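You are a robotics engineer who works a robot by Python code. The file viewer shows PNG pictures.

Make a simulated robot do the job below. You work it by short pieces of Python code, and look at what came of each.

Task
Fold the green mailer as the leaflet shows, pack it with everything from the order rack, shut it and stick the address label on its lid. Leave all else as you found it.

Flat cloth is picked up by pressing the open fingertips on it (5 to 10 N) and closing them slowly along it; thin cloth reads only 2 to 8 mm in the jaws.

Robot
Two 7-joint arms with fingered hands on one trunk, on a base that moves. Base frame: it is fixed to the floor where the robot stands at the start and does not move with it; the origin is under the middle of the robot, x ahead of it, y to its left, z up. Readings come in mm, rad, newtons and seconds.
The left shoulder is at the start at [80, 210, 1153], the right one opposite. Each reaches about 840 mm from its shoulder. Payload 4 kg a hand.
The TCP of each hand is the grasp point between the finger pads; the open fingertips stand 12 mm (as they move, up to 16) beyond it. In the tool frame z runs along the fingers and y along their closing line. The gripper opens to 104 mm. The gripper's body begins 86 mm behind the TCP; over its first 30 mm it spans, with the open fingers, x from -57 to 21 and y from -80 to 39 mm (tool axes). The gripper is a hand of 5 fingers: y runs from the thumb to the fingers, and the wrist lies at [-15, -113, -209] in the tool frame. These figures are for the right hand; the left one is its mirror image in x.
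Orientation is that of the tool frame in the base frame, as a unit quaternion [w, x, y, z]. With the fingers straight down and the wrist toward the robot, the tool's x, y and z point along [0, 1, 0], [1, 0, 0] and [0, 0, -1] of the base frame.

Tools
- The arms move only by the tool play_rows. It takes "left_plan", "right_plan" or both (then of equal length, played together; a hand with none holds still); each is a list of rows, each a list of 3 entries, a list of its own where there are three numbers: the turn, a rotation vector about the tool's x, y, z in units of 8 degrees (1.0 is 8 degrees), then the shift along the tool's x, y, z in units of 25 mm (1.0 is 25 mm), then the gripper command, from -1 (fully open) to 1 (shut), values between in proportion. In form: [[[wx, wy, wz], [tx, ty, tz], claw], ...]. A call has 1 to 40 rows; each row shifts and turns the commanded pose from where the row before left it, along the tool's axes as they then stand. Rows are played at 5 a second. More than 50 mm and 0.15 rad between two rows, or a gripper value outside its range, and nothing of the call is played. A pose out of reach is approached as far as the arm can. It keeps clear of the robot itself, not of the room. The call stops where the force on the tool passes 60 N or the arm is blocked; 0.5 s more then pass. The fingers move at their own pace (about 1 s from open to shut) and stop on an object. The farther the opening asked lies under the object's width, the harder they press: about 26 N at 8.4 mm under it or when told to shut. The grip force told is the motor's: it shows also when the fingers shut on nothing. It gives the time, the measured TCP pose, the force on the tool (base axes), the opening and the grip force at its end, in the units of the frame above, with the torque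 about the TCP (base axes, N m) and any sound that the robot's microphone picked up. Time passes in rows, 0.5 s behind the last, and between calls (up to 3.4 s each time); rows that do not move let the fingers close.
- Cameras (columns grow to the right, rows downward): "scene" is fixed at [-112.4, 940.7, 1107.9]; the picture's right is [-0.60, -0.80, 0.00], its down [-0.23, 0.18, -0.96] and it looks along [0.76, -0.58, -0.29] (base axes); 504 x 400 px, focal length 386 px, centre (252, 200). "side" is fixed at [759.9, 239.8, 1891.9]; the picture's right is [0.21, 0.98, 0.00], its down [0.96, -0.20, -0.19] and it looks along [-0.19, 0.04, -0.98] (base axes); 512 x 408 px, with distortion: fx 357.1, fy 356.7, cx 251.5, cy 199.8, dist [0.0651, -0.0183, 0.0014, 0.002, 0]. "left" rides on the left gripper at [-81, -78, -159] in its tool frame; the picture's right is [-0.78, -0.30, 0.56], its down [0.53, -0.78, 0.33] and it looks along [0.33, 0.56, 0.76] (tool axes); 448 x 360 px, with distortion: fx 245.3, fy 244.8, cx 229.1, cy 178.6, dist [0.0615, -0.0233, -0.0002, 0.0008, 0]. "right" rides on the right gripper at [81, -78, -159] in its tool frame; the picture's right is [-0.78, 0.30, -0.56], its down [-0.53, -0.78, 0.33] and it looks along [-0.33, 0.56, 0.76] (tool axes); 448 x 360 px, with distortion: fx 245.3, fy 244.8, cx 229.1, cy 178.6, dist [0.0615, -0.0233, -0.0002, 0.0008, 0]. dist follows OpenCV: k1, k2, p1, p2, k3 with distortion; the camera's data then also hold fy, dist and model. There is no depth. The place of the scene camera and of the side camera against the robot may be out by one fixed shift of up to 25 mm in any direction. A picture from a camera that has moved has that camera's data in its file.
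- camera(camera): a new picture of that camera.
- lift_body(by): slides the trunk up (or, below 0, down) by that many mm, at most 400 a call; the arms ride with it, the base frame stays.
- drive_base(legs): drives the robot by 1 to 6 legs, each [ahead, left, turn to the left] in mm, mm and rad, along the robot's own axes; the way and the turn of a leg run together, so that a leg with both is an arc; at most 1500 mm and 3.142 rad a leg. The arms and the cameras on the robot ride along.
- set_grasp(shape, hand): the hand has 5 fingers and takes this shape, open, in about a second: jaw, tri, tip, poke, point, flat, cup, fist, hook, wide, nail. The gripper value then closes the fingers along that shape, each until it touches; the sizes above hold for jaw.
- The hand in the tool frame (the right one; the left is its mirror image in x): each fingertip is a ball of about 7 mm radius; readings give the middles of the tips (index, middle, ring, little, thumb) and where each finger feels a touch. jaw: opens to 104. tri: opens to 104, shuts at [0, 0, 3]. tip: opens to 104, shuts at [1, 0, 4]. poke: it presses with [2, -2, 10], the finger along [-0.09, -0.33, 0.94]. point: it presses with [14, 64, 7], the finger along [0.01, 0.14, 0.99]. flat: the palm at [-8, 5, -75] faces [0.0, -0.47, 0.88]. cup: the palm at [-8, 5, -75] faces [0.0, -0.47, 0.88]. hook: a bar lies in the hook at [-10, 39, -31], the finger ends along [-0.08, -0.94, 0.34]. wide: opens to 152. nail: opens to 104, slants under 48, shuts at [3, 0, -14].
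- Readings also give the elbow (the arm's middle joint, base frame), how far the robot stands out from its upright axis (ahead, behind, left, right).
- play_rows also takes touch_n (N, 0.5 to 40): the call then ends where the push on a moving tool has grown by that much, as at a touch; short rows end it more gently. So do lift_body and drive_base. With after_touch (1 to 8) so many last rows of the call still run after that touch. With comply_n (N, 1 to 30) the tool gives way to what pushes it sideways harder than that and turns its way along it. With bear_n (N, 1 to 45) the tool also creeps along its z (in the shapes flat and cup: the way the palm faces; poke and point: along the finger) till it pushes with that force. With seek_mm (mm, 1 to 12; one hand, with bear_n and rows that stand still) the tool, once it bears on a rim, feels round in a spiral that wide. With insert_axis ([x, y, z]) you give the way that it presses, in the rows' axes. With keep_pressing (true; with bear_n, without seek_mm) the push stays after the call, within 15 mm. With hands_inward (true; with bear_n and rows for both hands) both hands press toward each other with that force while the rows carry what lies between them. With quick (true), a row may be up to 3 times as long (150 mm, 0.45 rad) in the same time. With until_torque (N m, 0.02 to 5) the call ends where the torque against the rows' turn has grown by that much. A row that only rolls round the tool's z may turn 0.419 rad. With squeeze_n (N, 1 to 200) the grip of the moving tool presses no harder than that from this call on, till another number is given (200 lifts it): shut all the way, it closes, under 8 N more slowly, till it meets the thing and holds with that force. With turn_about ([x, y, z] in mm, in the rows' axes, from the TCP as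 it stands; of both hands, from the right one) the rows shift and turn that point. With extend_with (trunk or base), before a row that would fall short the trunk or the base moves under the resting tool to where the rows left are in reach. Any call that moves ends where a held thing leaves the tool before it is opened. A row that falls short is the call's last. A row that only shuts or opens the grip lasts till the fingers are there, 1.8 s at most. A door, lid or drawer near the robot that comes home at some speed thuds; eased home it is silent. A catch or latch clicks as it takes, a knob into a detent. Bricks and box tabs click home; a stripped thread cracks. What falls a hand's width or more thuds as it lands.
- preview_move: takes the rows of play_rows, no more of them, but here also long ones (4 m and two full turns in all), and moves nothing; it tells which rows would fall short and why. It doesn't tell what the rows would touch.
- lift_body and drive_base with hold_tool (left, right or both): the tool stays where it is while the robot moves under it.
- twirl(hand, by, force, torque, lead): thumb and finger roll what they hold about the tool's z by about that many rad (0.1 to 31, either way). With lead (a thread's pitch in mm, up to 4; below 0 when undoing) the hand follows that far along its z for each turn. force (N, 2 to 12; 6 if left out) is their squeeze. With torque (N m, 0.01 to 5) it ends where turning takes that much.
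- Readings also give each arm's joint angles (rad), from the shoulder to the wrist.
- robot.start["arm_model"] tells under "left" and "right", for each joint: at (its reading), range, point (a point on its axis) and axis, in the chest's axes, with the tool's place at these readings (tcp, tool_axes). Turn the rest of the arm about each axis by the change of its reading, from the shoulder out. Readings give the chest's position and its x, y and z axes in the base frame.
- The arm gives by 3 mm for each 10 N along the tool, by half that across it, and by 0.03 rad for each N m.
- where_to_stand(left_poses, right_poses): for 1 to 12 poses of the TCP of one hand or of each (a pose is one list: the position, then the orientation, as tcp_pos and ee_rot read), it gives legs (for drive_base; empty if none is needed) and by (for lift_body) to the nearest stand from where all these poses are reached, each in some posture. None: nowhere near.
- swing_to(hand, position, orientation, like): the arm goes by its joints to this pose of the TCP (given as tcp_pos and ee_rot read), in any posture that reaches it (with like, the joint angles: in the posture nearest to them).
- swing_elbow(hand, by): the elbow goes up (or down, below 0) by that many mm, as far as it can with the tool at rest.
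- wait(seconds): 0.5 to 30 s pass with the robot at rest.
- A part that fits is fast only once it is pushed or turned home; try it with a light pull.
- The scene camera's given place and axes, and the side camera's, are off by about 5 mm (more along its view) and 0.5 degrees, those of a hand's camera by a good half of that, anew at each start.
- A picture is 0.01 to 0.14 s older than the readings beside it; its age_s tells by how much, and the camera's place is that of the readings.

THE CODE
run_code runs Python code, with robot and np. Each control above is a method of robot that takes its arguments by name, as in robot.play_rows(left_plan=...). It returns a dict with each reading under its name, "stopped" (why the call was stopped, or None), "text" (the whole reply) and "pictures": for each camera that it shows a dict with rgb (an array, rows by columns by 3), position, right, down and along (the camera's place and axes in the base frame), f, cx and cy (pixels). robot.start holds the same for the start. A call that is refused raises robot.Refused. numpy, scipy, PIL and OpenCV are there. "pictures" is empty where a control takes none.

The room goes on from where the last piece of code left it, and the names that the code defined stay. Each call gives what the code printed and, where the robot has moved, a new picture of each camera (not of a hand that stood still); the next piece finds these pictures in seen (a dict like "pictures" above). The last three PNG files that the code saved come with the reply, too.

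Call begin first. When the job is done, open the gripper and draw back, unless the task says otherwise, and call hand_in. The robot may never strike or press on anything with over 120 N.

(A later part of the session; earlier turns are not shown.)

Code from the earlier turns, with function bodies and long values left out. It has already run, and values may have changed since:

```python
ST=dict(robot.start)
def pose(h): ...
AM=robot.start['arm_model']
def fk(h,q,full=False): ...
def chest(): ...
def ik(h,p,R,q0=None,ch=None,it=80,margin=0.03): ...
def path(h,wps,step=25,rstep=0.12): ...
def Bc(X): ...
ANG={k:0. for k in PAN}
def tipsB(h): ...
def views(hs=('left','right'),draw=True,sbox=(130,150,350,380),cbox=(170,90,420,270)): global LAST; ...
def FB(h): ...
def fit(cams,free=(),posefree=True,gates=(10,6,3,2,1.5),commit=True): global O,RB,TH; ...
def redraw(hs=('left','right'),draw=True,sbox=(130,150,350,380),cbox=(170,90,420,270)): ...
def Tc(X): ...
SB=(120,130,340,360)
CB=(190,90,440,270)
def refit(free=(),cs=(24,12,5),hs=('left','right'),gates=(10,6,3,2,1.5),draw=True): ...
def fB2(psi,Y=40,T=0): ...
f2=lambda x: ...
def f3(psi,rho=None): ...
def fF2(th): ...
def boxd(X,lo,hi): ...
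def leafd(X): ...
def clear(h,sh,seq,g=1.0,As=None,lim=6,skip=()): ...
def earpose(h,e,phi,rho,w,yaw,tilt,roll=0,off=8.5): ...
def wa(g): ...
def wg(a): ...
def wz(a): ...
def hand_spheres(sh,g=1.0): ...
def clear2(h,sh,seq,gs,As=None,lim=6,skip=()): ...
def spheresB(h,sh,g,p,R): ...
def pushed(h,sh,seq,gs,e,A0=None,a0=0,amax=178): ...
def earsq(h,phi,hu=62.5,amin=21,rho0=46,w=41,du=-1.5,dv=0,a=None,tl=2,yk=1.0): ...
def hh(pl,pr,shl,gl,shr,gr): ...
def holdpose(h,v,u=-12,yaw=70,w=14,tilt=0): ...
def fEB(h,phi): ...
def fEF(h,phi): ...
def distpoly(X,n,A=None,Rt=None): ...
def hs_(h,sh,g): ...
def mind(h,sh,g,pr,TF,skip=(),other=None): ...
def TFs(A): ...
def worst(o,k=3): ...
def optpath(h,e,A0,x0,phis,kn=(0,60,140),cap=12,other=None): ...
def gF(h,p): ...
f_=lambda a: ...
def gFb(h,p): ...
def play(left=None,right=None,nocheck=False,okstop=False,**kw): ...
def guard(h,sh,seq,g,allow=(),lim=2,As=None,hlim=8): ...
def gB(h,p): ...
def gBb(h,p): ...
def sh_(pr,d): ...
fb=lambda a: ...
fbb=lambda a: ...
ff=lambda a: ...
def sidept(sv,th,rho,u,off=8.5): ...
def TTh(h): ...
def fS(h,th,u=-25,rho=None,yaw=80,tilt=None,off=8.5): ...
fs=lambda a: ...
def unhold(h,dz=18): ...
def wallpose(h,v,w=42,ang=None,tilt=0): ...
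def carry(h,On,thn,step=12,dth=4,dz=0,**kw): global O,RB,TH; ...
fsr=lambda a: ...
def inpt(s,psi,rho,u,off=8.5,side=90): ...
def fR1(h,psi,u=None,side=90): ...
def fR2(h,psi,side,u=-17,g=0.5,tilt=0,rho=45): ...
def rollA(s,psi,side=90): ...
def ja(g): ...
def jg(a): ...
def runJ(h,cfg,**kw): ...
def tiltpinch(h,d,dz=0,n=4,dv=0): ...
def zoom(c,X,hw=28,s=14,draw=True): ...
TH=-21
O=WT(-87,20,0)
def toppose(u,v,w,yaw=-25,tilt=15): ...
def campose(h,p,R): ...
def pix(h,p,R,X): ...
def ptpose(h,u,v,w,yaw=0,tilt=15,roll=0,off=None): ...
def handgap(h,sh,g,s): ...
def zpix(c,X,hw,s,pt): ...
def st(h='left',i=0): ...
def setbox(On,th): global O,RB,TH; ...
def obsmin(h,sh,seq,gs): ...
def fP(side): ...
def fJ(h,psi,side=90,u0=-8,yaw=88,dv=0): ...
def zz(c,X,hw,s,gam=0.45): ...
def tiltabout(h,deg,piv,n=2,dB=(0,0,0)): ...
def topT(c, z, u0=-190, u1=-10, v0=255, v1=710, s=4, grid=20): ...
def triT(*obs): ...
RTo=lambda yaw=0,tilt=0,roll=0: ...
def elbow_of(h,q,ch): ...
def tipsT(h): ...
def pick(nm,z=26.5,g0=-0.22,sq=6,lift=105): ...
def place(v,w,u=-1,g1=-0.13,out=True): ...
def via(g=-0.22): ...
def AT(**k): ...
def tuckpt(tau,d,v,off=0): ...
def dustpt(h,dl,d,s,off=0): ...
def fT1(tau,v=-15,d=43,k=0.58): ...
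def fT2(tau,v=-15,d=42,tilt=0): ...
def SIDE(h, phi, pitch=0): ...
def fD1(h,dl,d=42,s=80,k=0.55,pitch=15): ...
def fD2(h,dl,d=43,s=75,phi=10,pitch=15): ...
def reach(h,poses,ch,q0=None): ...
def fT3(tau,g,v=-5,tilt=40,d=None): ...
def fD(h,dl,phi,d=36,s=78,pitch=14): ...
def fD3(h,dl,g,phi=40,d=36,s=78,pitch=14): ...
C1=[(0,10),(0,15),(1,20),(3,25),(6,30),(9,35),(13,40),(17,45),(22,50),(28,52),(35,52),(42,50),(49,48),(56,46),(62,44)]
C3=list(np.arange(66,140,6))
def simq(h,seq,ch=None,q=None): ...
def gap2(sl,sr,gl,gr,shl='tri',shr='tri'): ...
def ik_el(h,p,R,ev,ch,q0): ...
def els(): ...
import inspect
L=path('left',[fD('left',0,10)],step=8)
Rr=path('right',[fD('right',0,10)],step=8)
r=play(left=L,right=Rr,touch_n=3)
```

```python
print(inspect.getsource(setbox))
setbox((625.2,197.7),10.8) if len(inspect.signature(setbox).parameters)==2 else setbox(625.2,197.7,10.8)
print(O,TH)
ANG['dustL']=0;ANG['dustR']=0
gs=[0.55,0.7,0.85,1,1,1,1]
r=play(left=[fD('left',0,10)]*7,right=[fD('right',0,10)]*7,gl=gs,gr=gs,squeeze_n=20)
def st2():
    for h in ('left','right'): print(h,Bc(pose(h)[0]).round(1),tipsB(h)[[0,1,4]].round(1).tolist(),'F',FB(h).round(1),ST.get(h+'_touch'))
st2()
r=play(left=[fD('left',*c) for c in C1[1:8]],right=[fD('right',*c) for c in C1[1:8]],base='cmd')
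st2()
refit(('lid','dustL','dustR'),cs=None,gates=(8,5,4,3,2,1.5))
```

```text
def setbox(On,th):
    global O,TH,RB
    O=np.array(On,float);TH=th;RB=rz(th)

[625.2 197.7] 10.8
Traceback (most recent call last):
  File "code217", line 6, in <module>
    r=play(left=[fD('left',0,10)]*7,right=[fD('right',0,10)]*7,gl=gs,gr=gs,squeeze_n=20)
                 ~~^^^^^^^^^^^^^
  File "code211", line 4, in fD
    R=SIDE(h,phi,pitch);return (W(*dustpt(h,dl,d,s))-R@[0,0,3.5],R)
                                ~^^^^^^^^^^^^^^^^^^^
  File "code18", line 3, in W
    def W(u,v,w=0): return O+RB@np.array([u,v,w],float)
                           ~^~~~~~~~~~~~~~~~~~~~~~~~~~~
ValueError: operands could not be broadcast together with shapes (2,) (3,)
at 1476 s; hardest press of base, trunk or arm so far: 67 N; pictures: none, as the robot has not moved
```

```python
setbox((625.2,197.7,734.4),10.8)
gs=[0.55,0.7,0.85,1,1,1,1]
r=play(left=[fD('left',0,10)]*7,right=[fD('right',0,10)]*7,gl=gs,gr=gs,squeeze_n=20)
def st2():
    for h in ('left','right'): print(h,Bc(pose(h)[0]).round(1),tipsB(h)[[0,1,4]].round(1).tolist(),'F',FB(h).round(1),ST.get(h+'_touch'))
st2()
r=play(left=[fD('left',*c) for c in C1[1:8]],right=[fD('right',*c) for c in C1[1:8]],base='cmd')
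st2()
refit(('lid','dustL','dustR'),cs=None,gates=(8,5,4,3,2,1.5))
```

```text
t=1478.5 stop=None
 left p=[675.3, 344.5, 878.8] F=[0.5, 1.1, 0.4] T=[0.01, -0.03, 0.04] w=6.1 ff=20.5
 right p=[724.7, 79.4, 878.0] F=[0.1, 0.1, -1.7] T=[0.02, 0.0, -0.01] w=5.9 ff=19.8
  left_mean force: [-0.1, 0.13, 0.04]
  left_touch: [[-7.7, 3.5, 1.6], [6.7, 3.4, 2.4], None, None, [-1.7, 1.3, 1.3]]
  right_mean force: [-0.12, 0.3, 0.04]
  right_touch: [[8.6, 2.9, 2.5], [-8.3, 1.5, 1.3], None, None, [1.3, 0.0, 2.1]]
  left joints allow a turn about the tool's z of: [0.873, -1.571]
  right joints allow a turn about the tool's z of: [1.222, -0.524]
  hardest press of base, trunk or arm so far: 67 N
  stops so far: 6, the hardest at 64 N
  err left [0.61 0.39 0.68] [ 0.22  0.16 -0.01]
  err right [-0.41 -0.39 -0.12] [ 0.16 -0.36  0.46]
left [ 76.7 134.8 144.4] [[85.7, 130.8, 150.9], [85.0, 134.8, 136.8], [73.0, 132.5, 147.4]] F [0.7 1.  0.4] [[-7.7, 3.5, 1.6], [6.7, 3.4, 2.4], None, None, [-1.7, 1.3, 1.3]]
right [  75.6 -134.8  143.6] [[84.8, -131.2, 150.8], [82.3, -136.5, 133.8], [70.7, -133.2, 144.2]] F [ 0.1  0.1 -1.7] [[8.6, 2.9, 2.5], [-8.3, 1.5, 1.3], None, None, [1.3, 0.0, 2.1]]
t=1480.5 stop=None
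 left p=[662.2, 339.0, 880.2] F=[-0.3, -0.2, -0.1] T=[0.04, -0.03, -0.09] w=6.0 ff=20.2
 right p=[711.5, 80.0, 878.7] F=[0.8, 1.0, 0.2] T=[-0.01, 0.05, 0.1] w=4.1 ff=20.0
  left_touch: [[-8.3, 4.0, 0.9], [7.2, 5.0, 1.3], None, None, [-2.8, 0.0, 2.2]]
  right_touch: [[9.0, 3.9, 1.8], [-8.2, 3.7, 1.6], None, None, [0.9, 0.3, 3.4]]
  left joints allow a turn about the tool's z of: [0.349, 0.0]
  right joints allow a turn about the tool's z of: [2.618, -1.92]
  hardest press of base, trunk or arm so far: 67 N
  stops so far: 6, the hardest at 64 N
  err left [-0.95 -0.23  0.88] [ 0.34 -0.07 -0.07]
  err right [-1.08 -0.08 -0.62] [ 0.07 -0.25  0.45]
left [ 62.8 131.9 145.8] [[71.2, 133.7, 154.9], [70.6, 137.3, 137.1], [59.7, 128.6, 146.2]] F [-0.3 -0.1 -0.1] [[-8.3, 4.0, 0.9], [7.2, 5.0, 1.3], None, None, [-2.8, 0.0, 2.2]]
right [  62.7 -131.8  144.3] [[72.2, -132.7, 152.6], [68.7, -136.5, 136.5], [59.6, -127.7, 144.9]] F [1.  0.8 0.2] [[9.0, 3.9, 1.8], [-8.2, 3.7, 1.6], None, None, [0.9, 0.3, 3.4]]
fit [632.66 198.59   9.85] {'lid': -4.8, 'dustL': 19.8, 'dustR': 13.5} rms 0.73 [229, 289, 259, 150]
T [-39.29 -22.59   0.  ] 9.848589565525675
at 1480 s; hardest press of base, trunk or arm so far: 67 N; pictures: scene, right, left, side, a.png, b.png
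```

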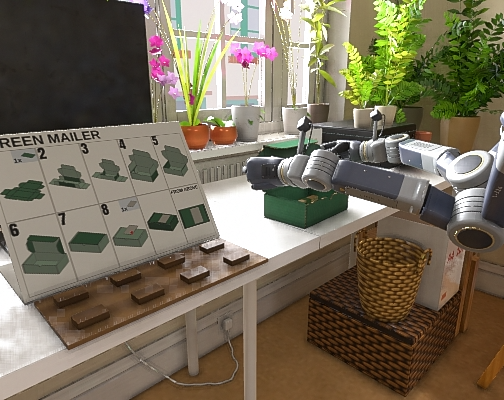

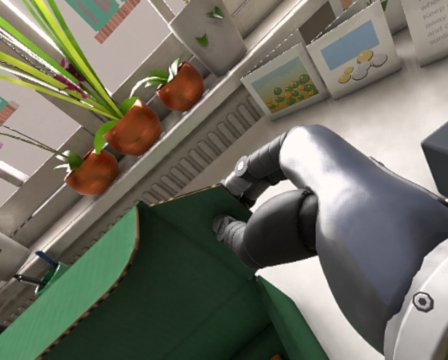

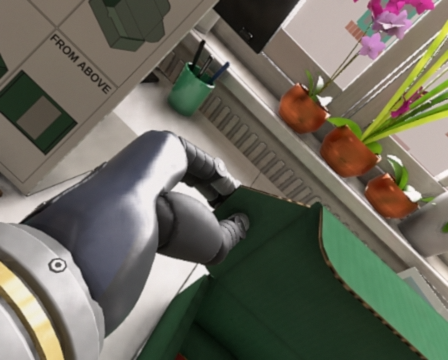

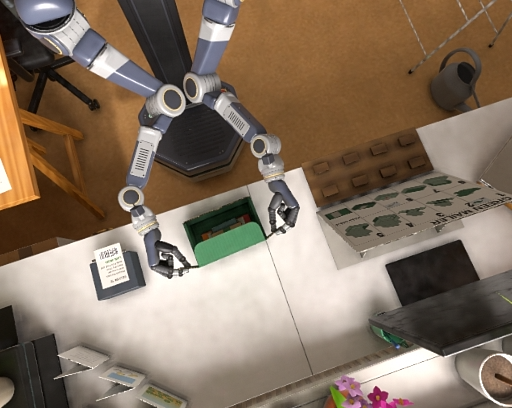

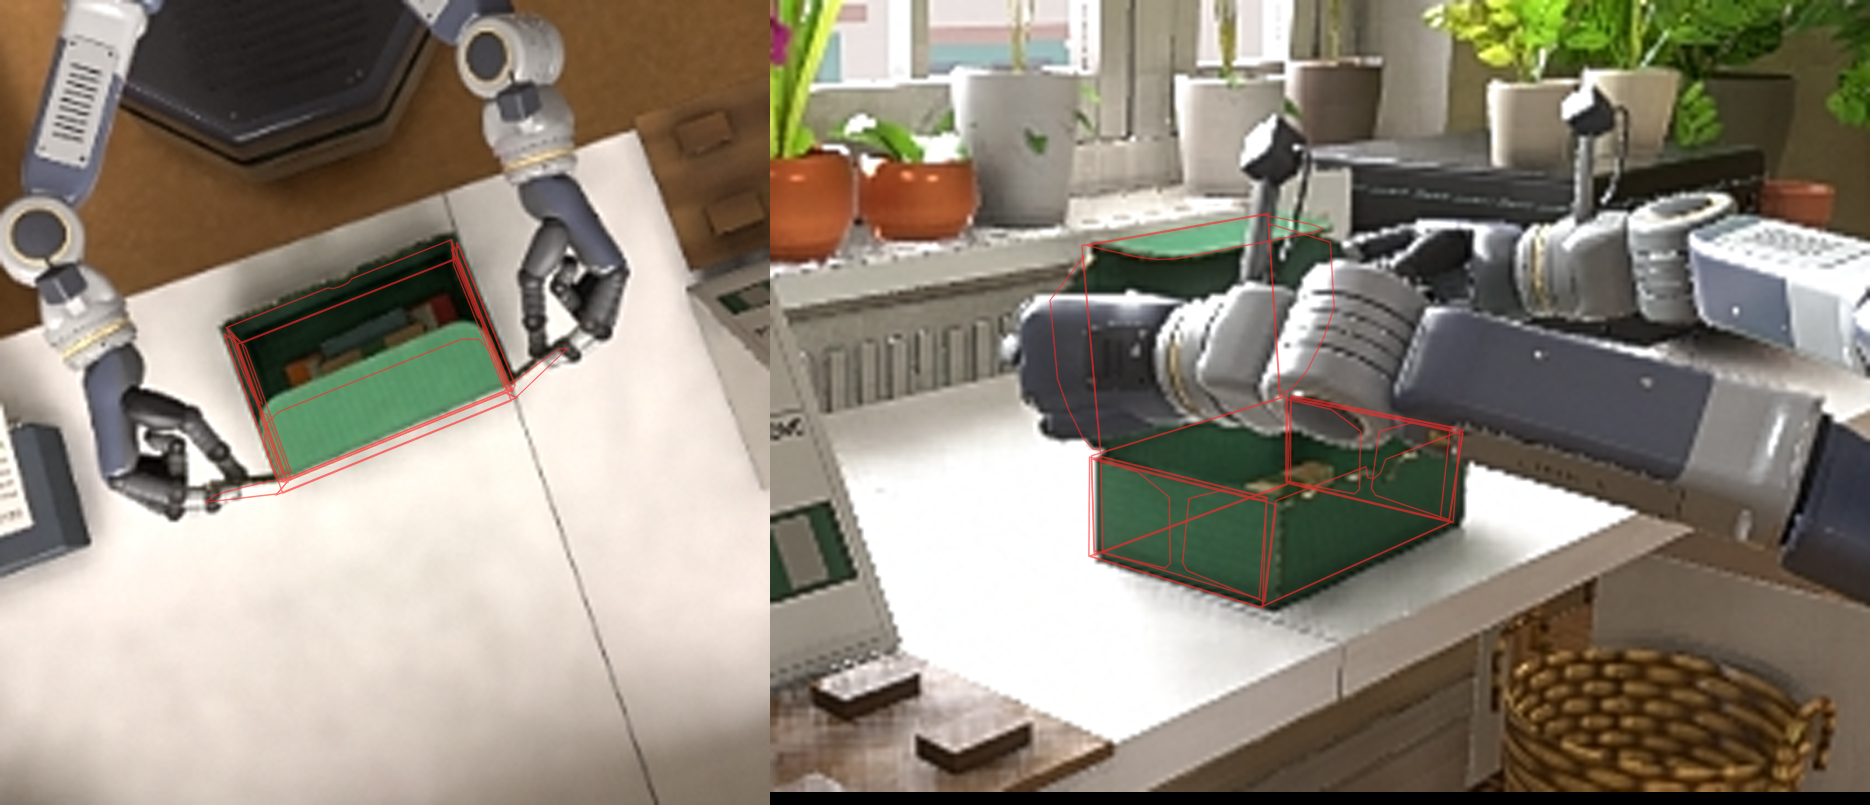

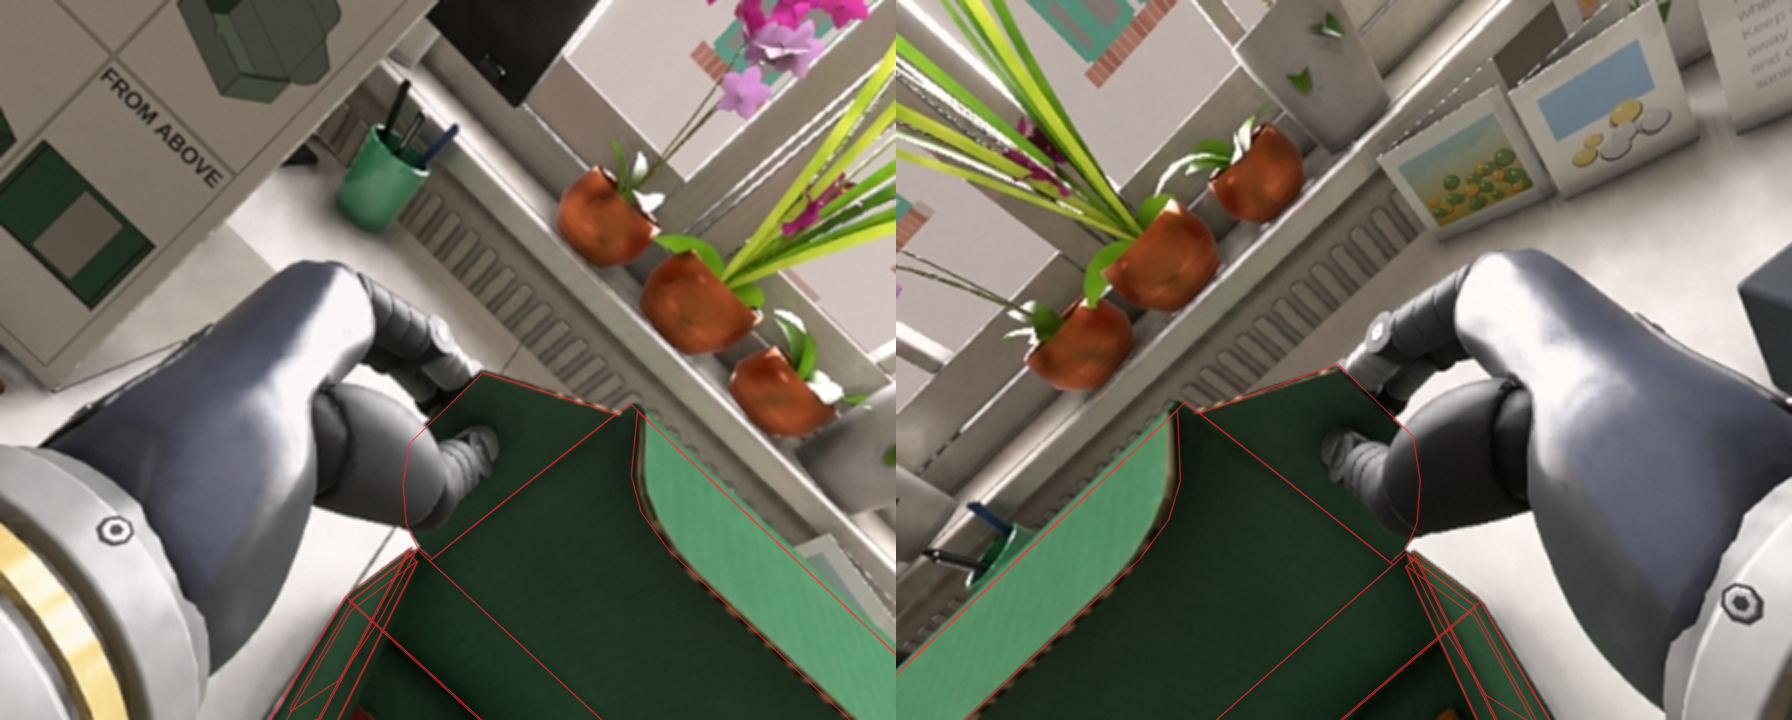

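```python
els()
print(ST['left_elbow'],ST['right_elbow'],np.linalg.norm(np.array(ST['left_elbow'])-np.array(ST['right_elbow'])))
print(ST['left_joint angles'],ST['right_joint angles']);print(AM['left']['range'])
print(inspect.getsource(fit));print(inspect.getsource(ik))
setbox((627.5,198.5,734.4),10.8);ANG['lid']=-3.5;ANG['dustL']=20;ANG['dustR']=20
fit([LAST['side'],LAST['scene']],('lid',),gates=(3,2,1.5));redraw(('left','right'),sbox=SB,cbox=CB)
```

```text
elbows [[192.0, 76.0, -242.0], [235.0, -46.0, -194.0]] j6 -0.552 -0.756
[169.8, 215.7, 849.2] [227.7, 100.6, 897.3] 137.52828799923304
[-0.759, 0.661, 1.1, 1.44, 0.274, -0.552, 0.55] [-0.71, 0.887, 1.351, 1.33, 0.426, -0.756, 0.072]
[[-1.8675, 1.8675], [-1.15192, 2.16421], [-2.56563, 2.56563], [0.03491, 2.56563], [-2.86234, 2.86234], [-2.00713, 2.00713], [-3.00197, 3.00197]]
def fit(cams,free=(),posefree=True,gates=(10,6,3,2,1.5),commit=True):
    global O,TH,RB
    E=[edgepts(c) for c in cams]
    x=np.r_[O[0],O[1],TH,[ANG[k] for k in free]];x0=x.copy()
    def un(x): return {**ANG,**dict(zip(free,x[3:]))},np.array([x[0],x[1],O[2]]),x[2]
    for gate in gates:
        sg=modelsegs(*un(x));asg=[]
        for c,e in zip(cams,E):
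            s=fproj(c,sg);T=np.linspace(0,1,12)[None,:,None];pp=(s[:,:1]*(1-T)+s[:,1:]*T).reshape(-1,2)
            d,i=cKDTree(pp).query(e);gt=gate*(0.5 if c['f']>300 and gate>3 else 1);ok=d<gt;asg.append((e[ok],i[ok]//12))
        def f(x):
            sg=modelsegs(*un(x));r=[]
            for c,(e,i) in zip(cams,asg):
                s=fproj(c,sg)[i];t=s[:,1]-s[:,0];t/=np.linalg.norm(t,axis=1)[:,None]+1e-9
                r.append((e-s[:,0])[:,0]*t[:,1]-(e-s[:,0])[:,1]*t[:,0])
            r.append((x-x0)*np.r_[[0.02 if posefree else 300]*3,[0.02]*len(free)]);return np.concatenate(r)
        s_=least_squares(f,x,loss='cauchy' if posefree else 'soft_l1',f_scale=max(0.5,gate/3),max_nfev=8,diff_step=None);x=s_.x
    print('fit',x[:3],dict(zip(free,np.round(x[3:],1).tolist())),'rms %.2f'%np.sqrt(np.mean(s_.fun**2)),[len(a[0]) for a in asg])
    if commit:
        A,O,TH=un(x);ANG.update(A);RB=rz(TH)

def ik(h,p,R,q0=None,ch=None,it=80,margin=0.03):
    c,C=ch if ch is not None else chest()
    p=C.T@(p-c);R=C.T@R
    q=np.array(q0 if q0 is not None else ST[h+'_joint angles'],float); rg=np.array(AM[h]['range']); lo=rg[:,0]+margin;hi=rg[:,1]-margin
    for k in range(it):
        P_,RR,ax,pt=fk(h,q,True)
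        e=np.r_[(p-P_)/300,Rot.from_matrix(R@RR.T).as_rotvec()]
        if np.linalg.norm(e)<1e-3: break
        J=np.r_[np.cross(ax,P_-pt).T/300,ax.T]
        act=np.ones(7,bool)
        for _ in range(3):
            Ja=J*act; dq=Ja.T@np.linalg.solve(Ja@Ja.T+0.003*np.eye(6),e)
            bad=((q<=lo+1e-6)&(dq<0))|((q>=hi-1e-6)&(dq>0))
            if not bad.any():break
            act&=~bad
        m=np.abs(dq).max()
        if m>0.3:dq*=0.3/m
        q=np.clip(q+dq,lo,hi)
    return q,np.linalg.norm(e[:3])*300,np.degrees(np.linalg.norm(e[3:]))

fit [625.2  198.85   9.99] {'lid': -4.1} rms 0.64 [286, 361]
at 1480 s; hardest press of base, trunk or arm so far: 67 N; pictures: a.png, b.png
```

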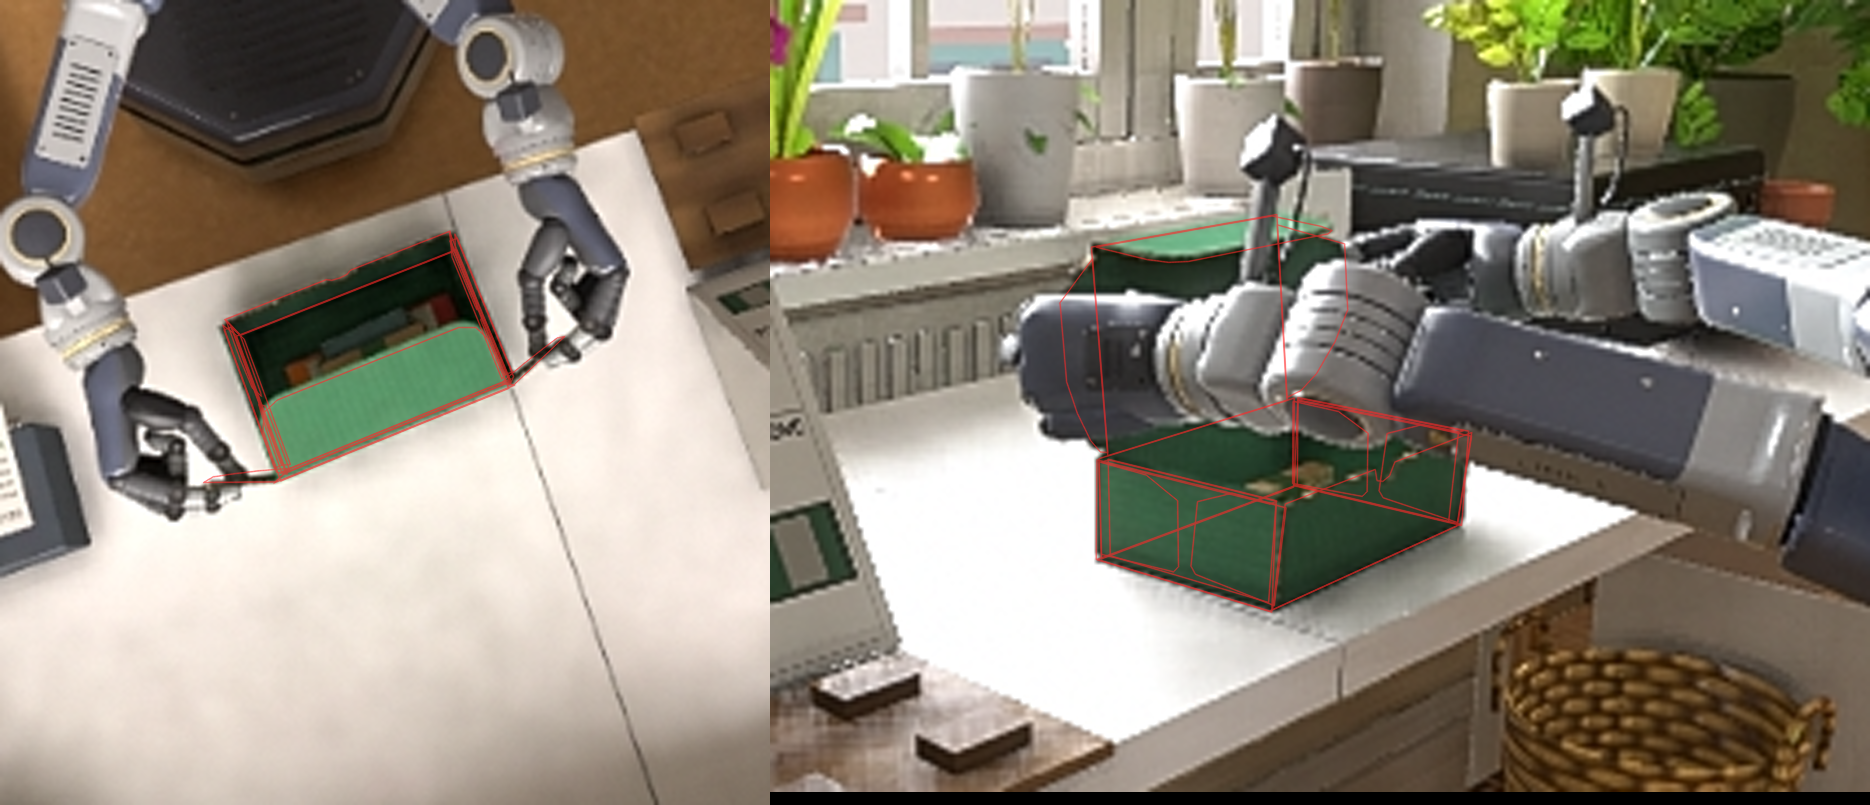

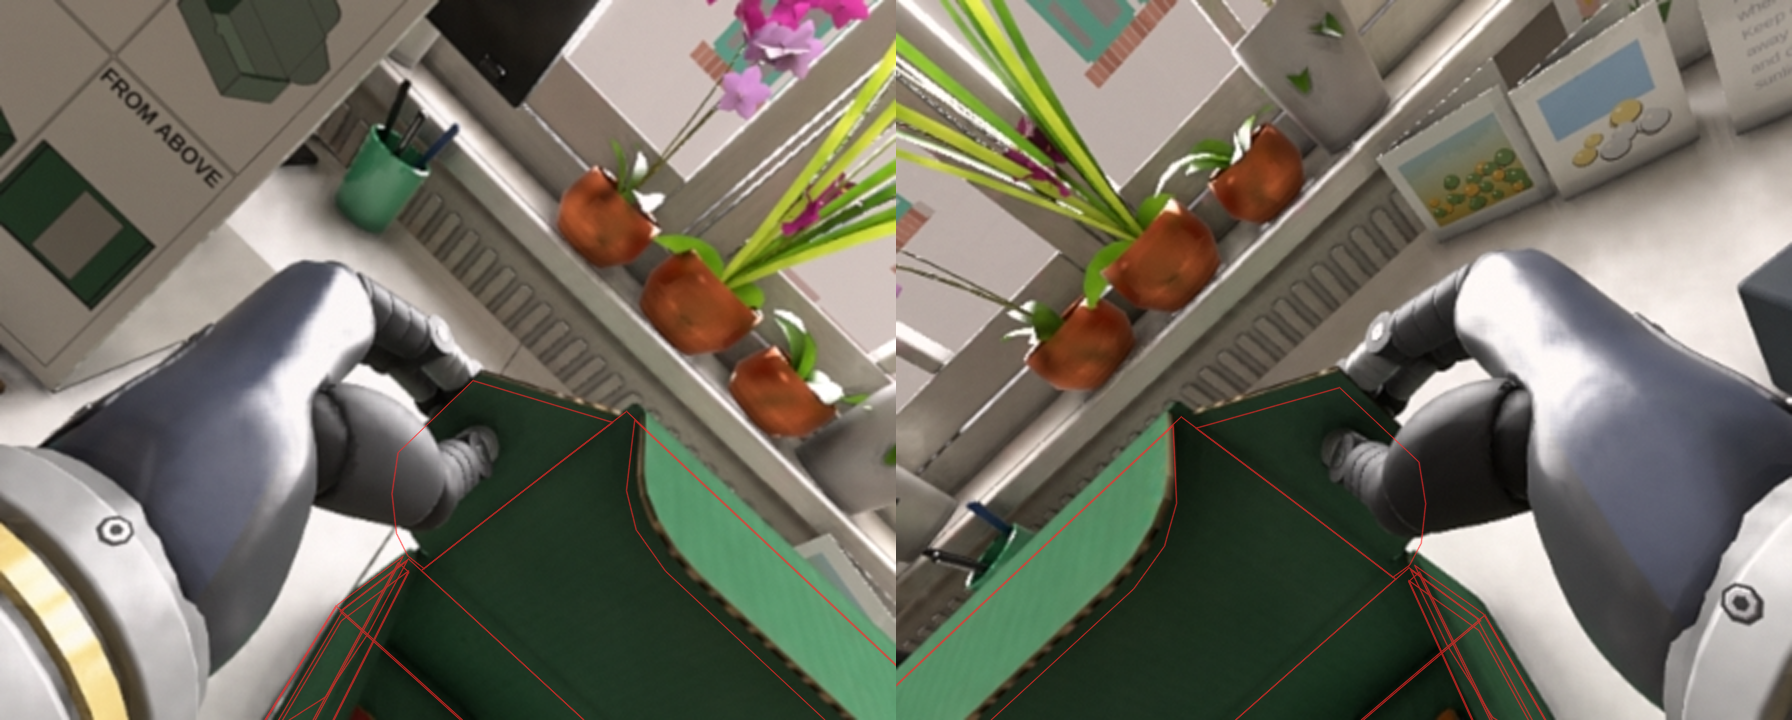

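```python
def elb(h,q):
    c,C=chest();P_,RR,ax,pt=fk(h,q,True);return (Tc(C@pt[3]+c)-Tc(c)).round(0),(Tc(C@pt[0]+c)-Tc(c)).round(0),(Tc(C@pt[5]+c)-Tc(c)).round(0)
for h in('left','right'):
    e,s,w=elb(h,np.array(ST[h+'_joint angles']));print(h,'elbow',e,'shoulder',s,'wrist',w)
    a=(w-s)/np.linalg.norm(w-s);c0=s+a*((e-s)@a);rad=np.linalg.norm(e-c0);dn=np.array([0,0,-1.]);dn-=a*(dn@a);dn/=np.linalg.norm(dn)
    print('  lowest',(c0+rad*dn).round(0),'rad',rad.round(0))
for phi in (15,20,25,30,35,40):
    for h in('left','right'):
        seq=[fD3(h,d,0.55,phi=phi) for d in C3];As=[AT(**{'dust'+h[0].upper():d}) for d in C3]
        print(phi,h,clear2(h,'tri',seq,[0.55]*len(seq),As,lim=3))
```

```text
left elbow [ 193.   76. -242.] shoulder [ 77. 210.  70.] wrist [ 463.  189. -174.]
  lowest [ 180.  204. -274.] rad 236.0
right elbow [ 239.  -45. -193.] shoulder [  78. -210.   70.] wrist [ 489. -210. -176.]
  lowest [ 200. -210. -258.] rad 218.0
15 left {('tip0', 'dustL'): (-2.5, 0), ('tip1', 'dustL'): (1.3, 12)}
15 right {('tip0', 'dustR'): (-2.5, 0), ('tip1', 'dustR'): (1.3, 12)}
20 left {('tip0', 'dustL'): (-2.4, 0), ('tip1', 'dustL'): (1.3, 12)}
20 right {('tip0', 'dustR'): (-2.4, 0), ('tip1', 'dustR'): (1.3, 12)}
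25 left {('tip0', 'dustL'): (-2.3, 1), ('tip1', 'dustL'): (1.4, 0)}
25 right {('tip0', 'dustR'): (-2.3, 1), ('tip1', 'dustR'): (1.4, 0)}
30 left {('tip0', 'dustL'): (-2.2, 1), ('tip1', 'dustL'): (1.3, 0)}
30 right {('tip0', 'dustR'): (-2.2, 1), ('tip1', 'dustR'): (1.3, 0)}
35 left {('tip0', 'dustL'): (-2.1, 2), ('tip1', 'dustL'): (1.1, 0)}
35 right {('tip0', 'dustR'): (-2.1, 2), ('tip1', 'dustR'): (1.1, 0)}
40 left {('tip0', 'dustL'): (-2.0, 2), ('tip1', 'dustL'): (0.9, 0)}
40 right {('tip0', 'dustR'): (-2.0, 2), ('tip1', 'dustR'): (0.9, 0)}
at 1480 s; hardest press of base, trunk or arm so far: 67 N; pictures: none, as the robot has not moved
```

```python
setbox((626.5,198.3,734.4),10.6);ANG['lid']=-4
def eg(): 
    els();print(' elbow gap',np.linalg.norm(np.array(ST['left_elbow'])-np.array(ST['right_elbow'])).round(0))
Ca=[(20,43),(24,41),(28,39),(33,37),(38,35)]
r=play(left=[fD('left',*c) for c in Ca],right=[fD('right',*c) for c in Ca],base='cmd',quiet=True);st2();eg()
Cb=[(43,34),(48,33),(53,33),(58,33),(62,34)]
r=play(left=[fD('left',*c) for c in Cb],right=[fD('right',*c) for c in Cb],base='cmd',quiet=True);st2();eg()
ANG['dustL']=ANG['dustR']=62
views(sbox=SB,cbox=CB)
```

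```text
left [ 52.9 132.9 146.8] [[63.5, 134.0, 155.0], [61.4, 136.4, 140.6], [51.2, 130.4, 149.1]] F [-0.1  7.5 -0.2] [[-9.2, 3.9, 2.1], [6.3, 3.5, 1.7], None, None, [-0.9, 1.2, 2.0]]
right [  49.6 -131.5  145.6] [[59.4, -130.7, 154.9], [56.2, -135.1, 137.8], [46.7, -127.9, 146.2]] F [-0.4 -7.  -0.4] [[9.9, 4.3, 2.0], [-6.3, 4.2, 2.4], None, None, [0.9, 0.4, 1.9]]
elbows [[203.0, 104.0, -250.0], [256.0, -64.0, -198.0]] j6 -0.74 -0.963
 elbow gap 184.0
left [ 43.  121.2 147.8] [[52.6, 121.5, 154.9], [48.1, 126.0, 137.2], [39.8, 117.0, 150.8]] F [-0.4  8.6  0.2] [[-8.8, 4.5, 3.8], [6.9, 3.1, 6.9], None, None, [-2.4, -0.6, 0.0]]
right [  40.5 -121.2  147.4] [[49.5, -122.1, 154.7], [45.1, -124.7, 139.3], [35.3, -116.6, 148.7]] F [ 0.1 -8.6 -1.4] [[9.4, 4.3, 4.0], [-5.3, 1.7, 6.8], None, None, [2.0, -1.6, 0.0]]
elbows [[192.0, 103.0, -254.0], [240.0, -59.0, -201.0]] j6 -0.737 -0.977
 elbow gap 176.0
at 1483 s; hardest press of base, trunk or arm so far: 67 N; pictures: scene, right, left, side, a.png, b.png
```

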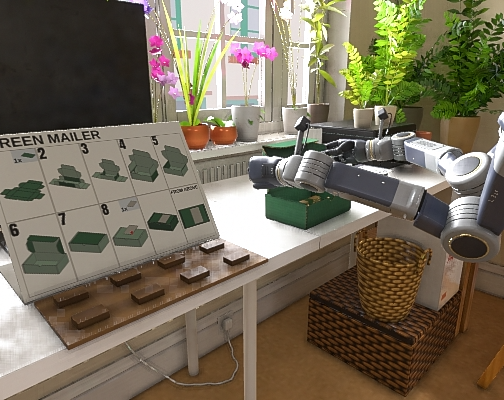

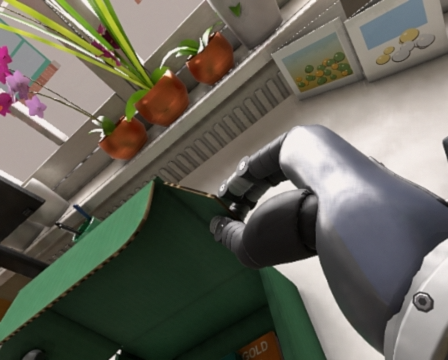

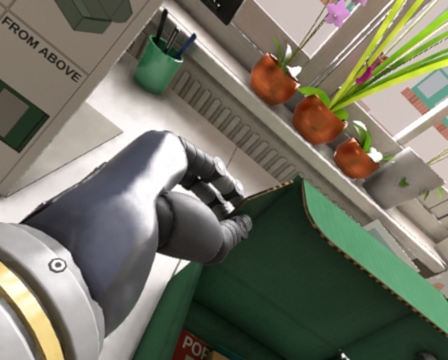

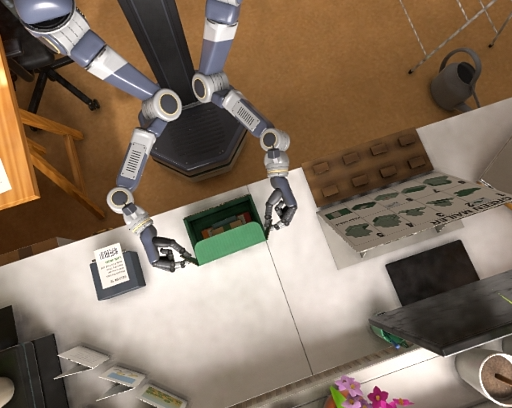

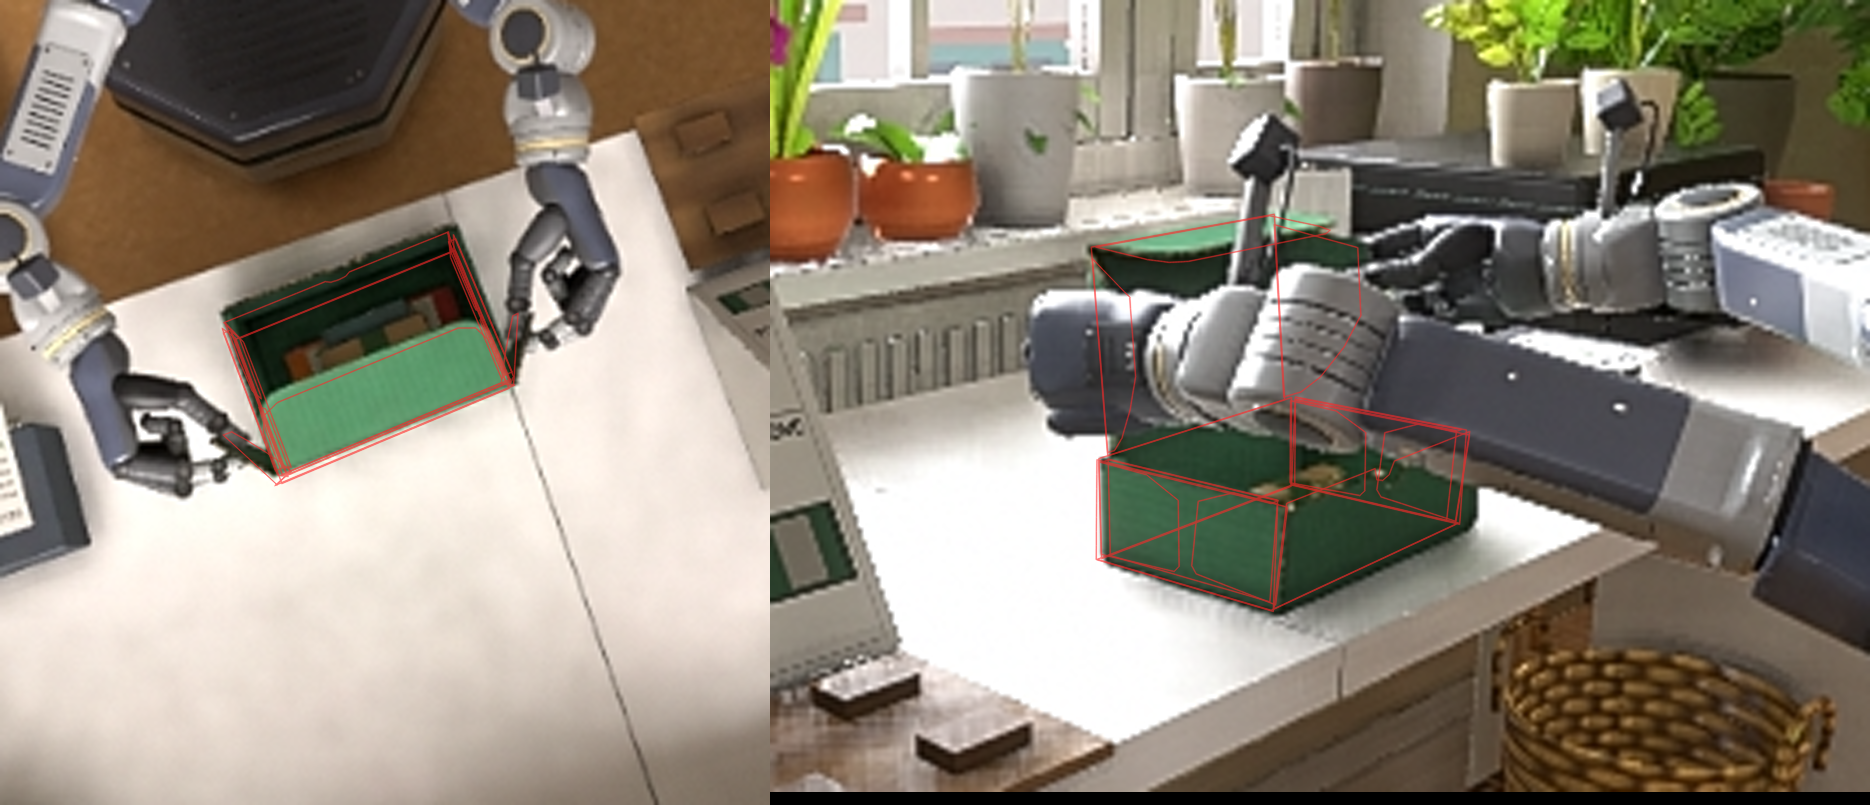

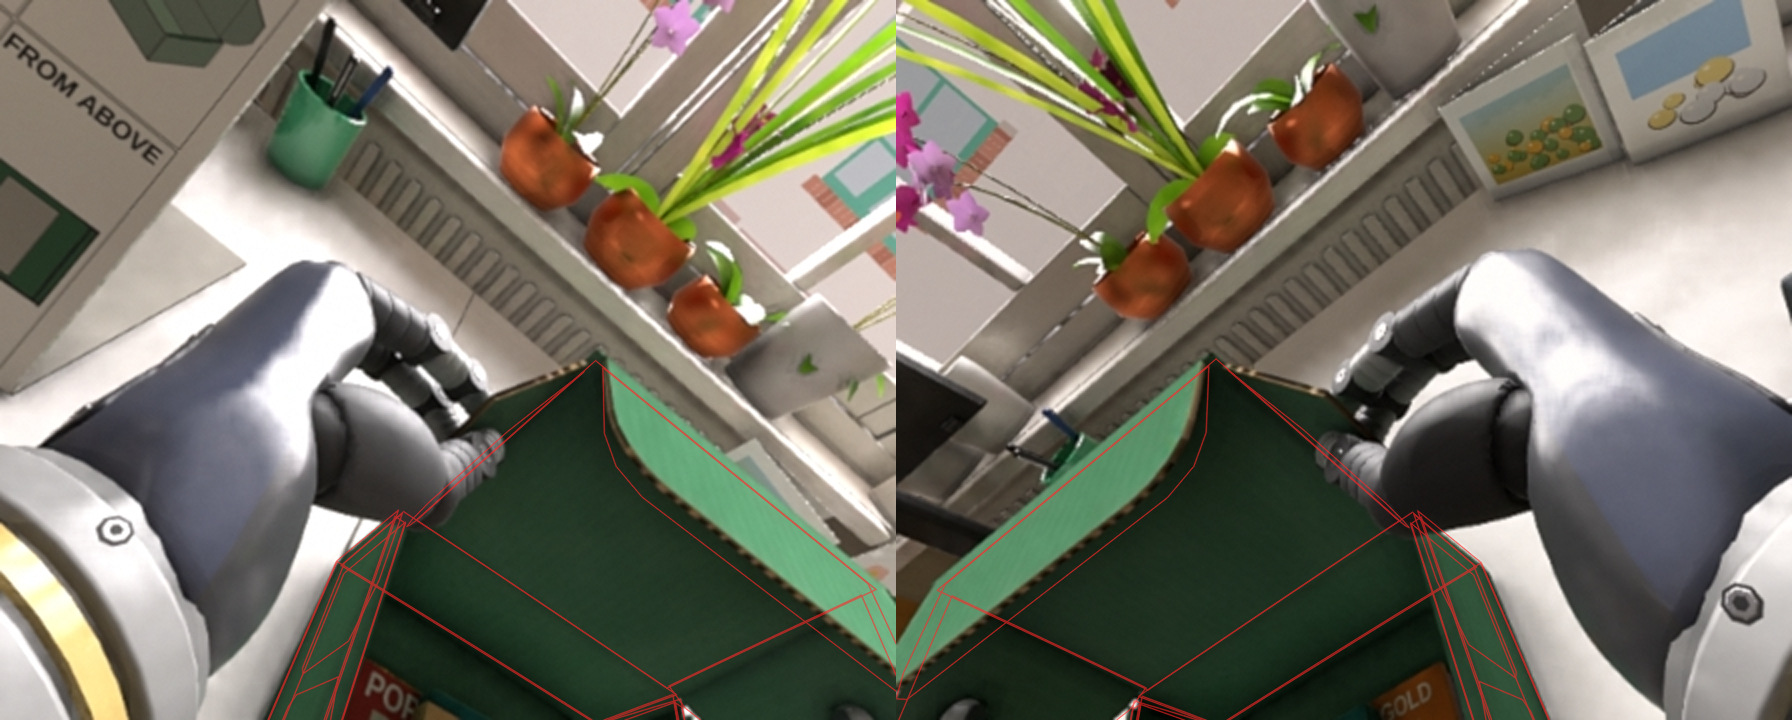

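```python
steps=[(63,0.88,34,34),(65,0.77,34,34),(67,0.66,33,34),(69,0.55,33,34),(72,0.55,32,34),(78,0.55,31,34),(84,0.55,30,34),(90,0.55,29,33),(96,0.55,28,33),(96,0.55,28,33)]
L=[fD3('left',d,g,phi=p,d=dd) for d,g,p,dd in steps];Rr=[fD3('right',d,g,phi=p,d=dd) for d,g,p,dd in steps];gs=[s[1] for s in steps]
r=play(left=L,right=Rr,gl=gs,gr=gs,base='cmd',quiet=True);st2();eg()
ANG['dustL']=ANG['dustR']=90
views(sbox=SB,cbox=CB,draw=False)
fit([LAST['side'],LAST['scene']],('lid',),gates=(6,4,3,2,1.5));redraw(('left','right'),sbox=SB,cbox=CB)
```

```text
left [ 23.6  96.2 146.8] [[41.0, 99.4, 153.7], [39.6, 102.0, 137.4], [6.8, 83.6, 146.1]] F [0.6 3.2 1.1] [[-8.1, 10.7, 2.6], [9.7, 12.7, 3.6], [26.0, 12.7, -28.8], None, None]
right [ 22.1 -97.3 147.5] [[38.9, -99.8, 155.1], [38.4, -103.7, 137.8], [5.4, -85.5, 146.5]] F [-0.9 -4.1  2.3] [None, None, [-26.3, -7.8, -35.7], None, [5.1, -20.4, -66.9]]
elbows [[188.0, 109.0, -259.0], [236.0, -61.0, -204.0]] j6 -0.817 -1.084
 elbow gap 185.0
fit [619.21 197.7   11.5 ] {'lid': 2.1} rms 0.69 [83, 261]
at 1486 s; hardest press of base, trunk or arm so far: 67 N; pictures: scene, right, left, side, a.png, b.png
```

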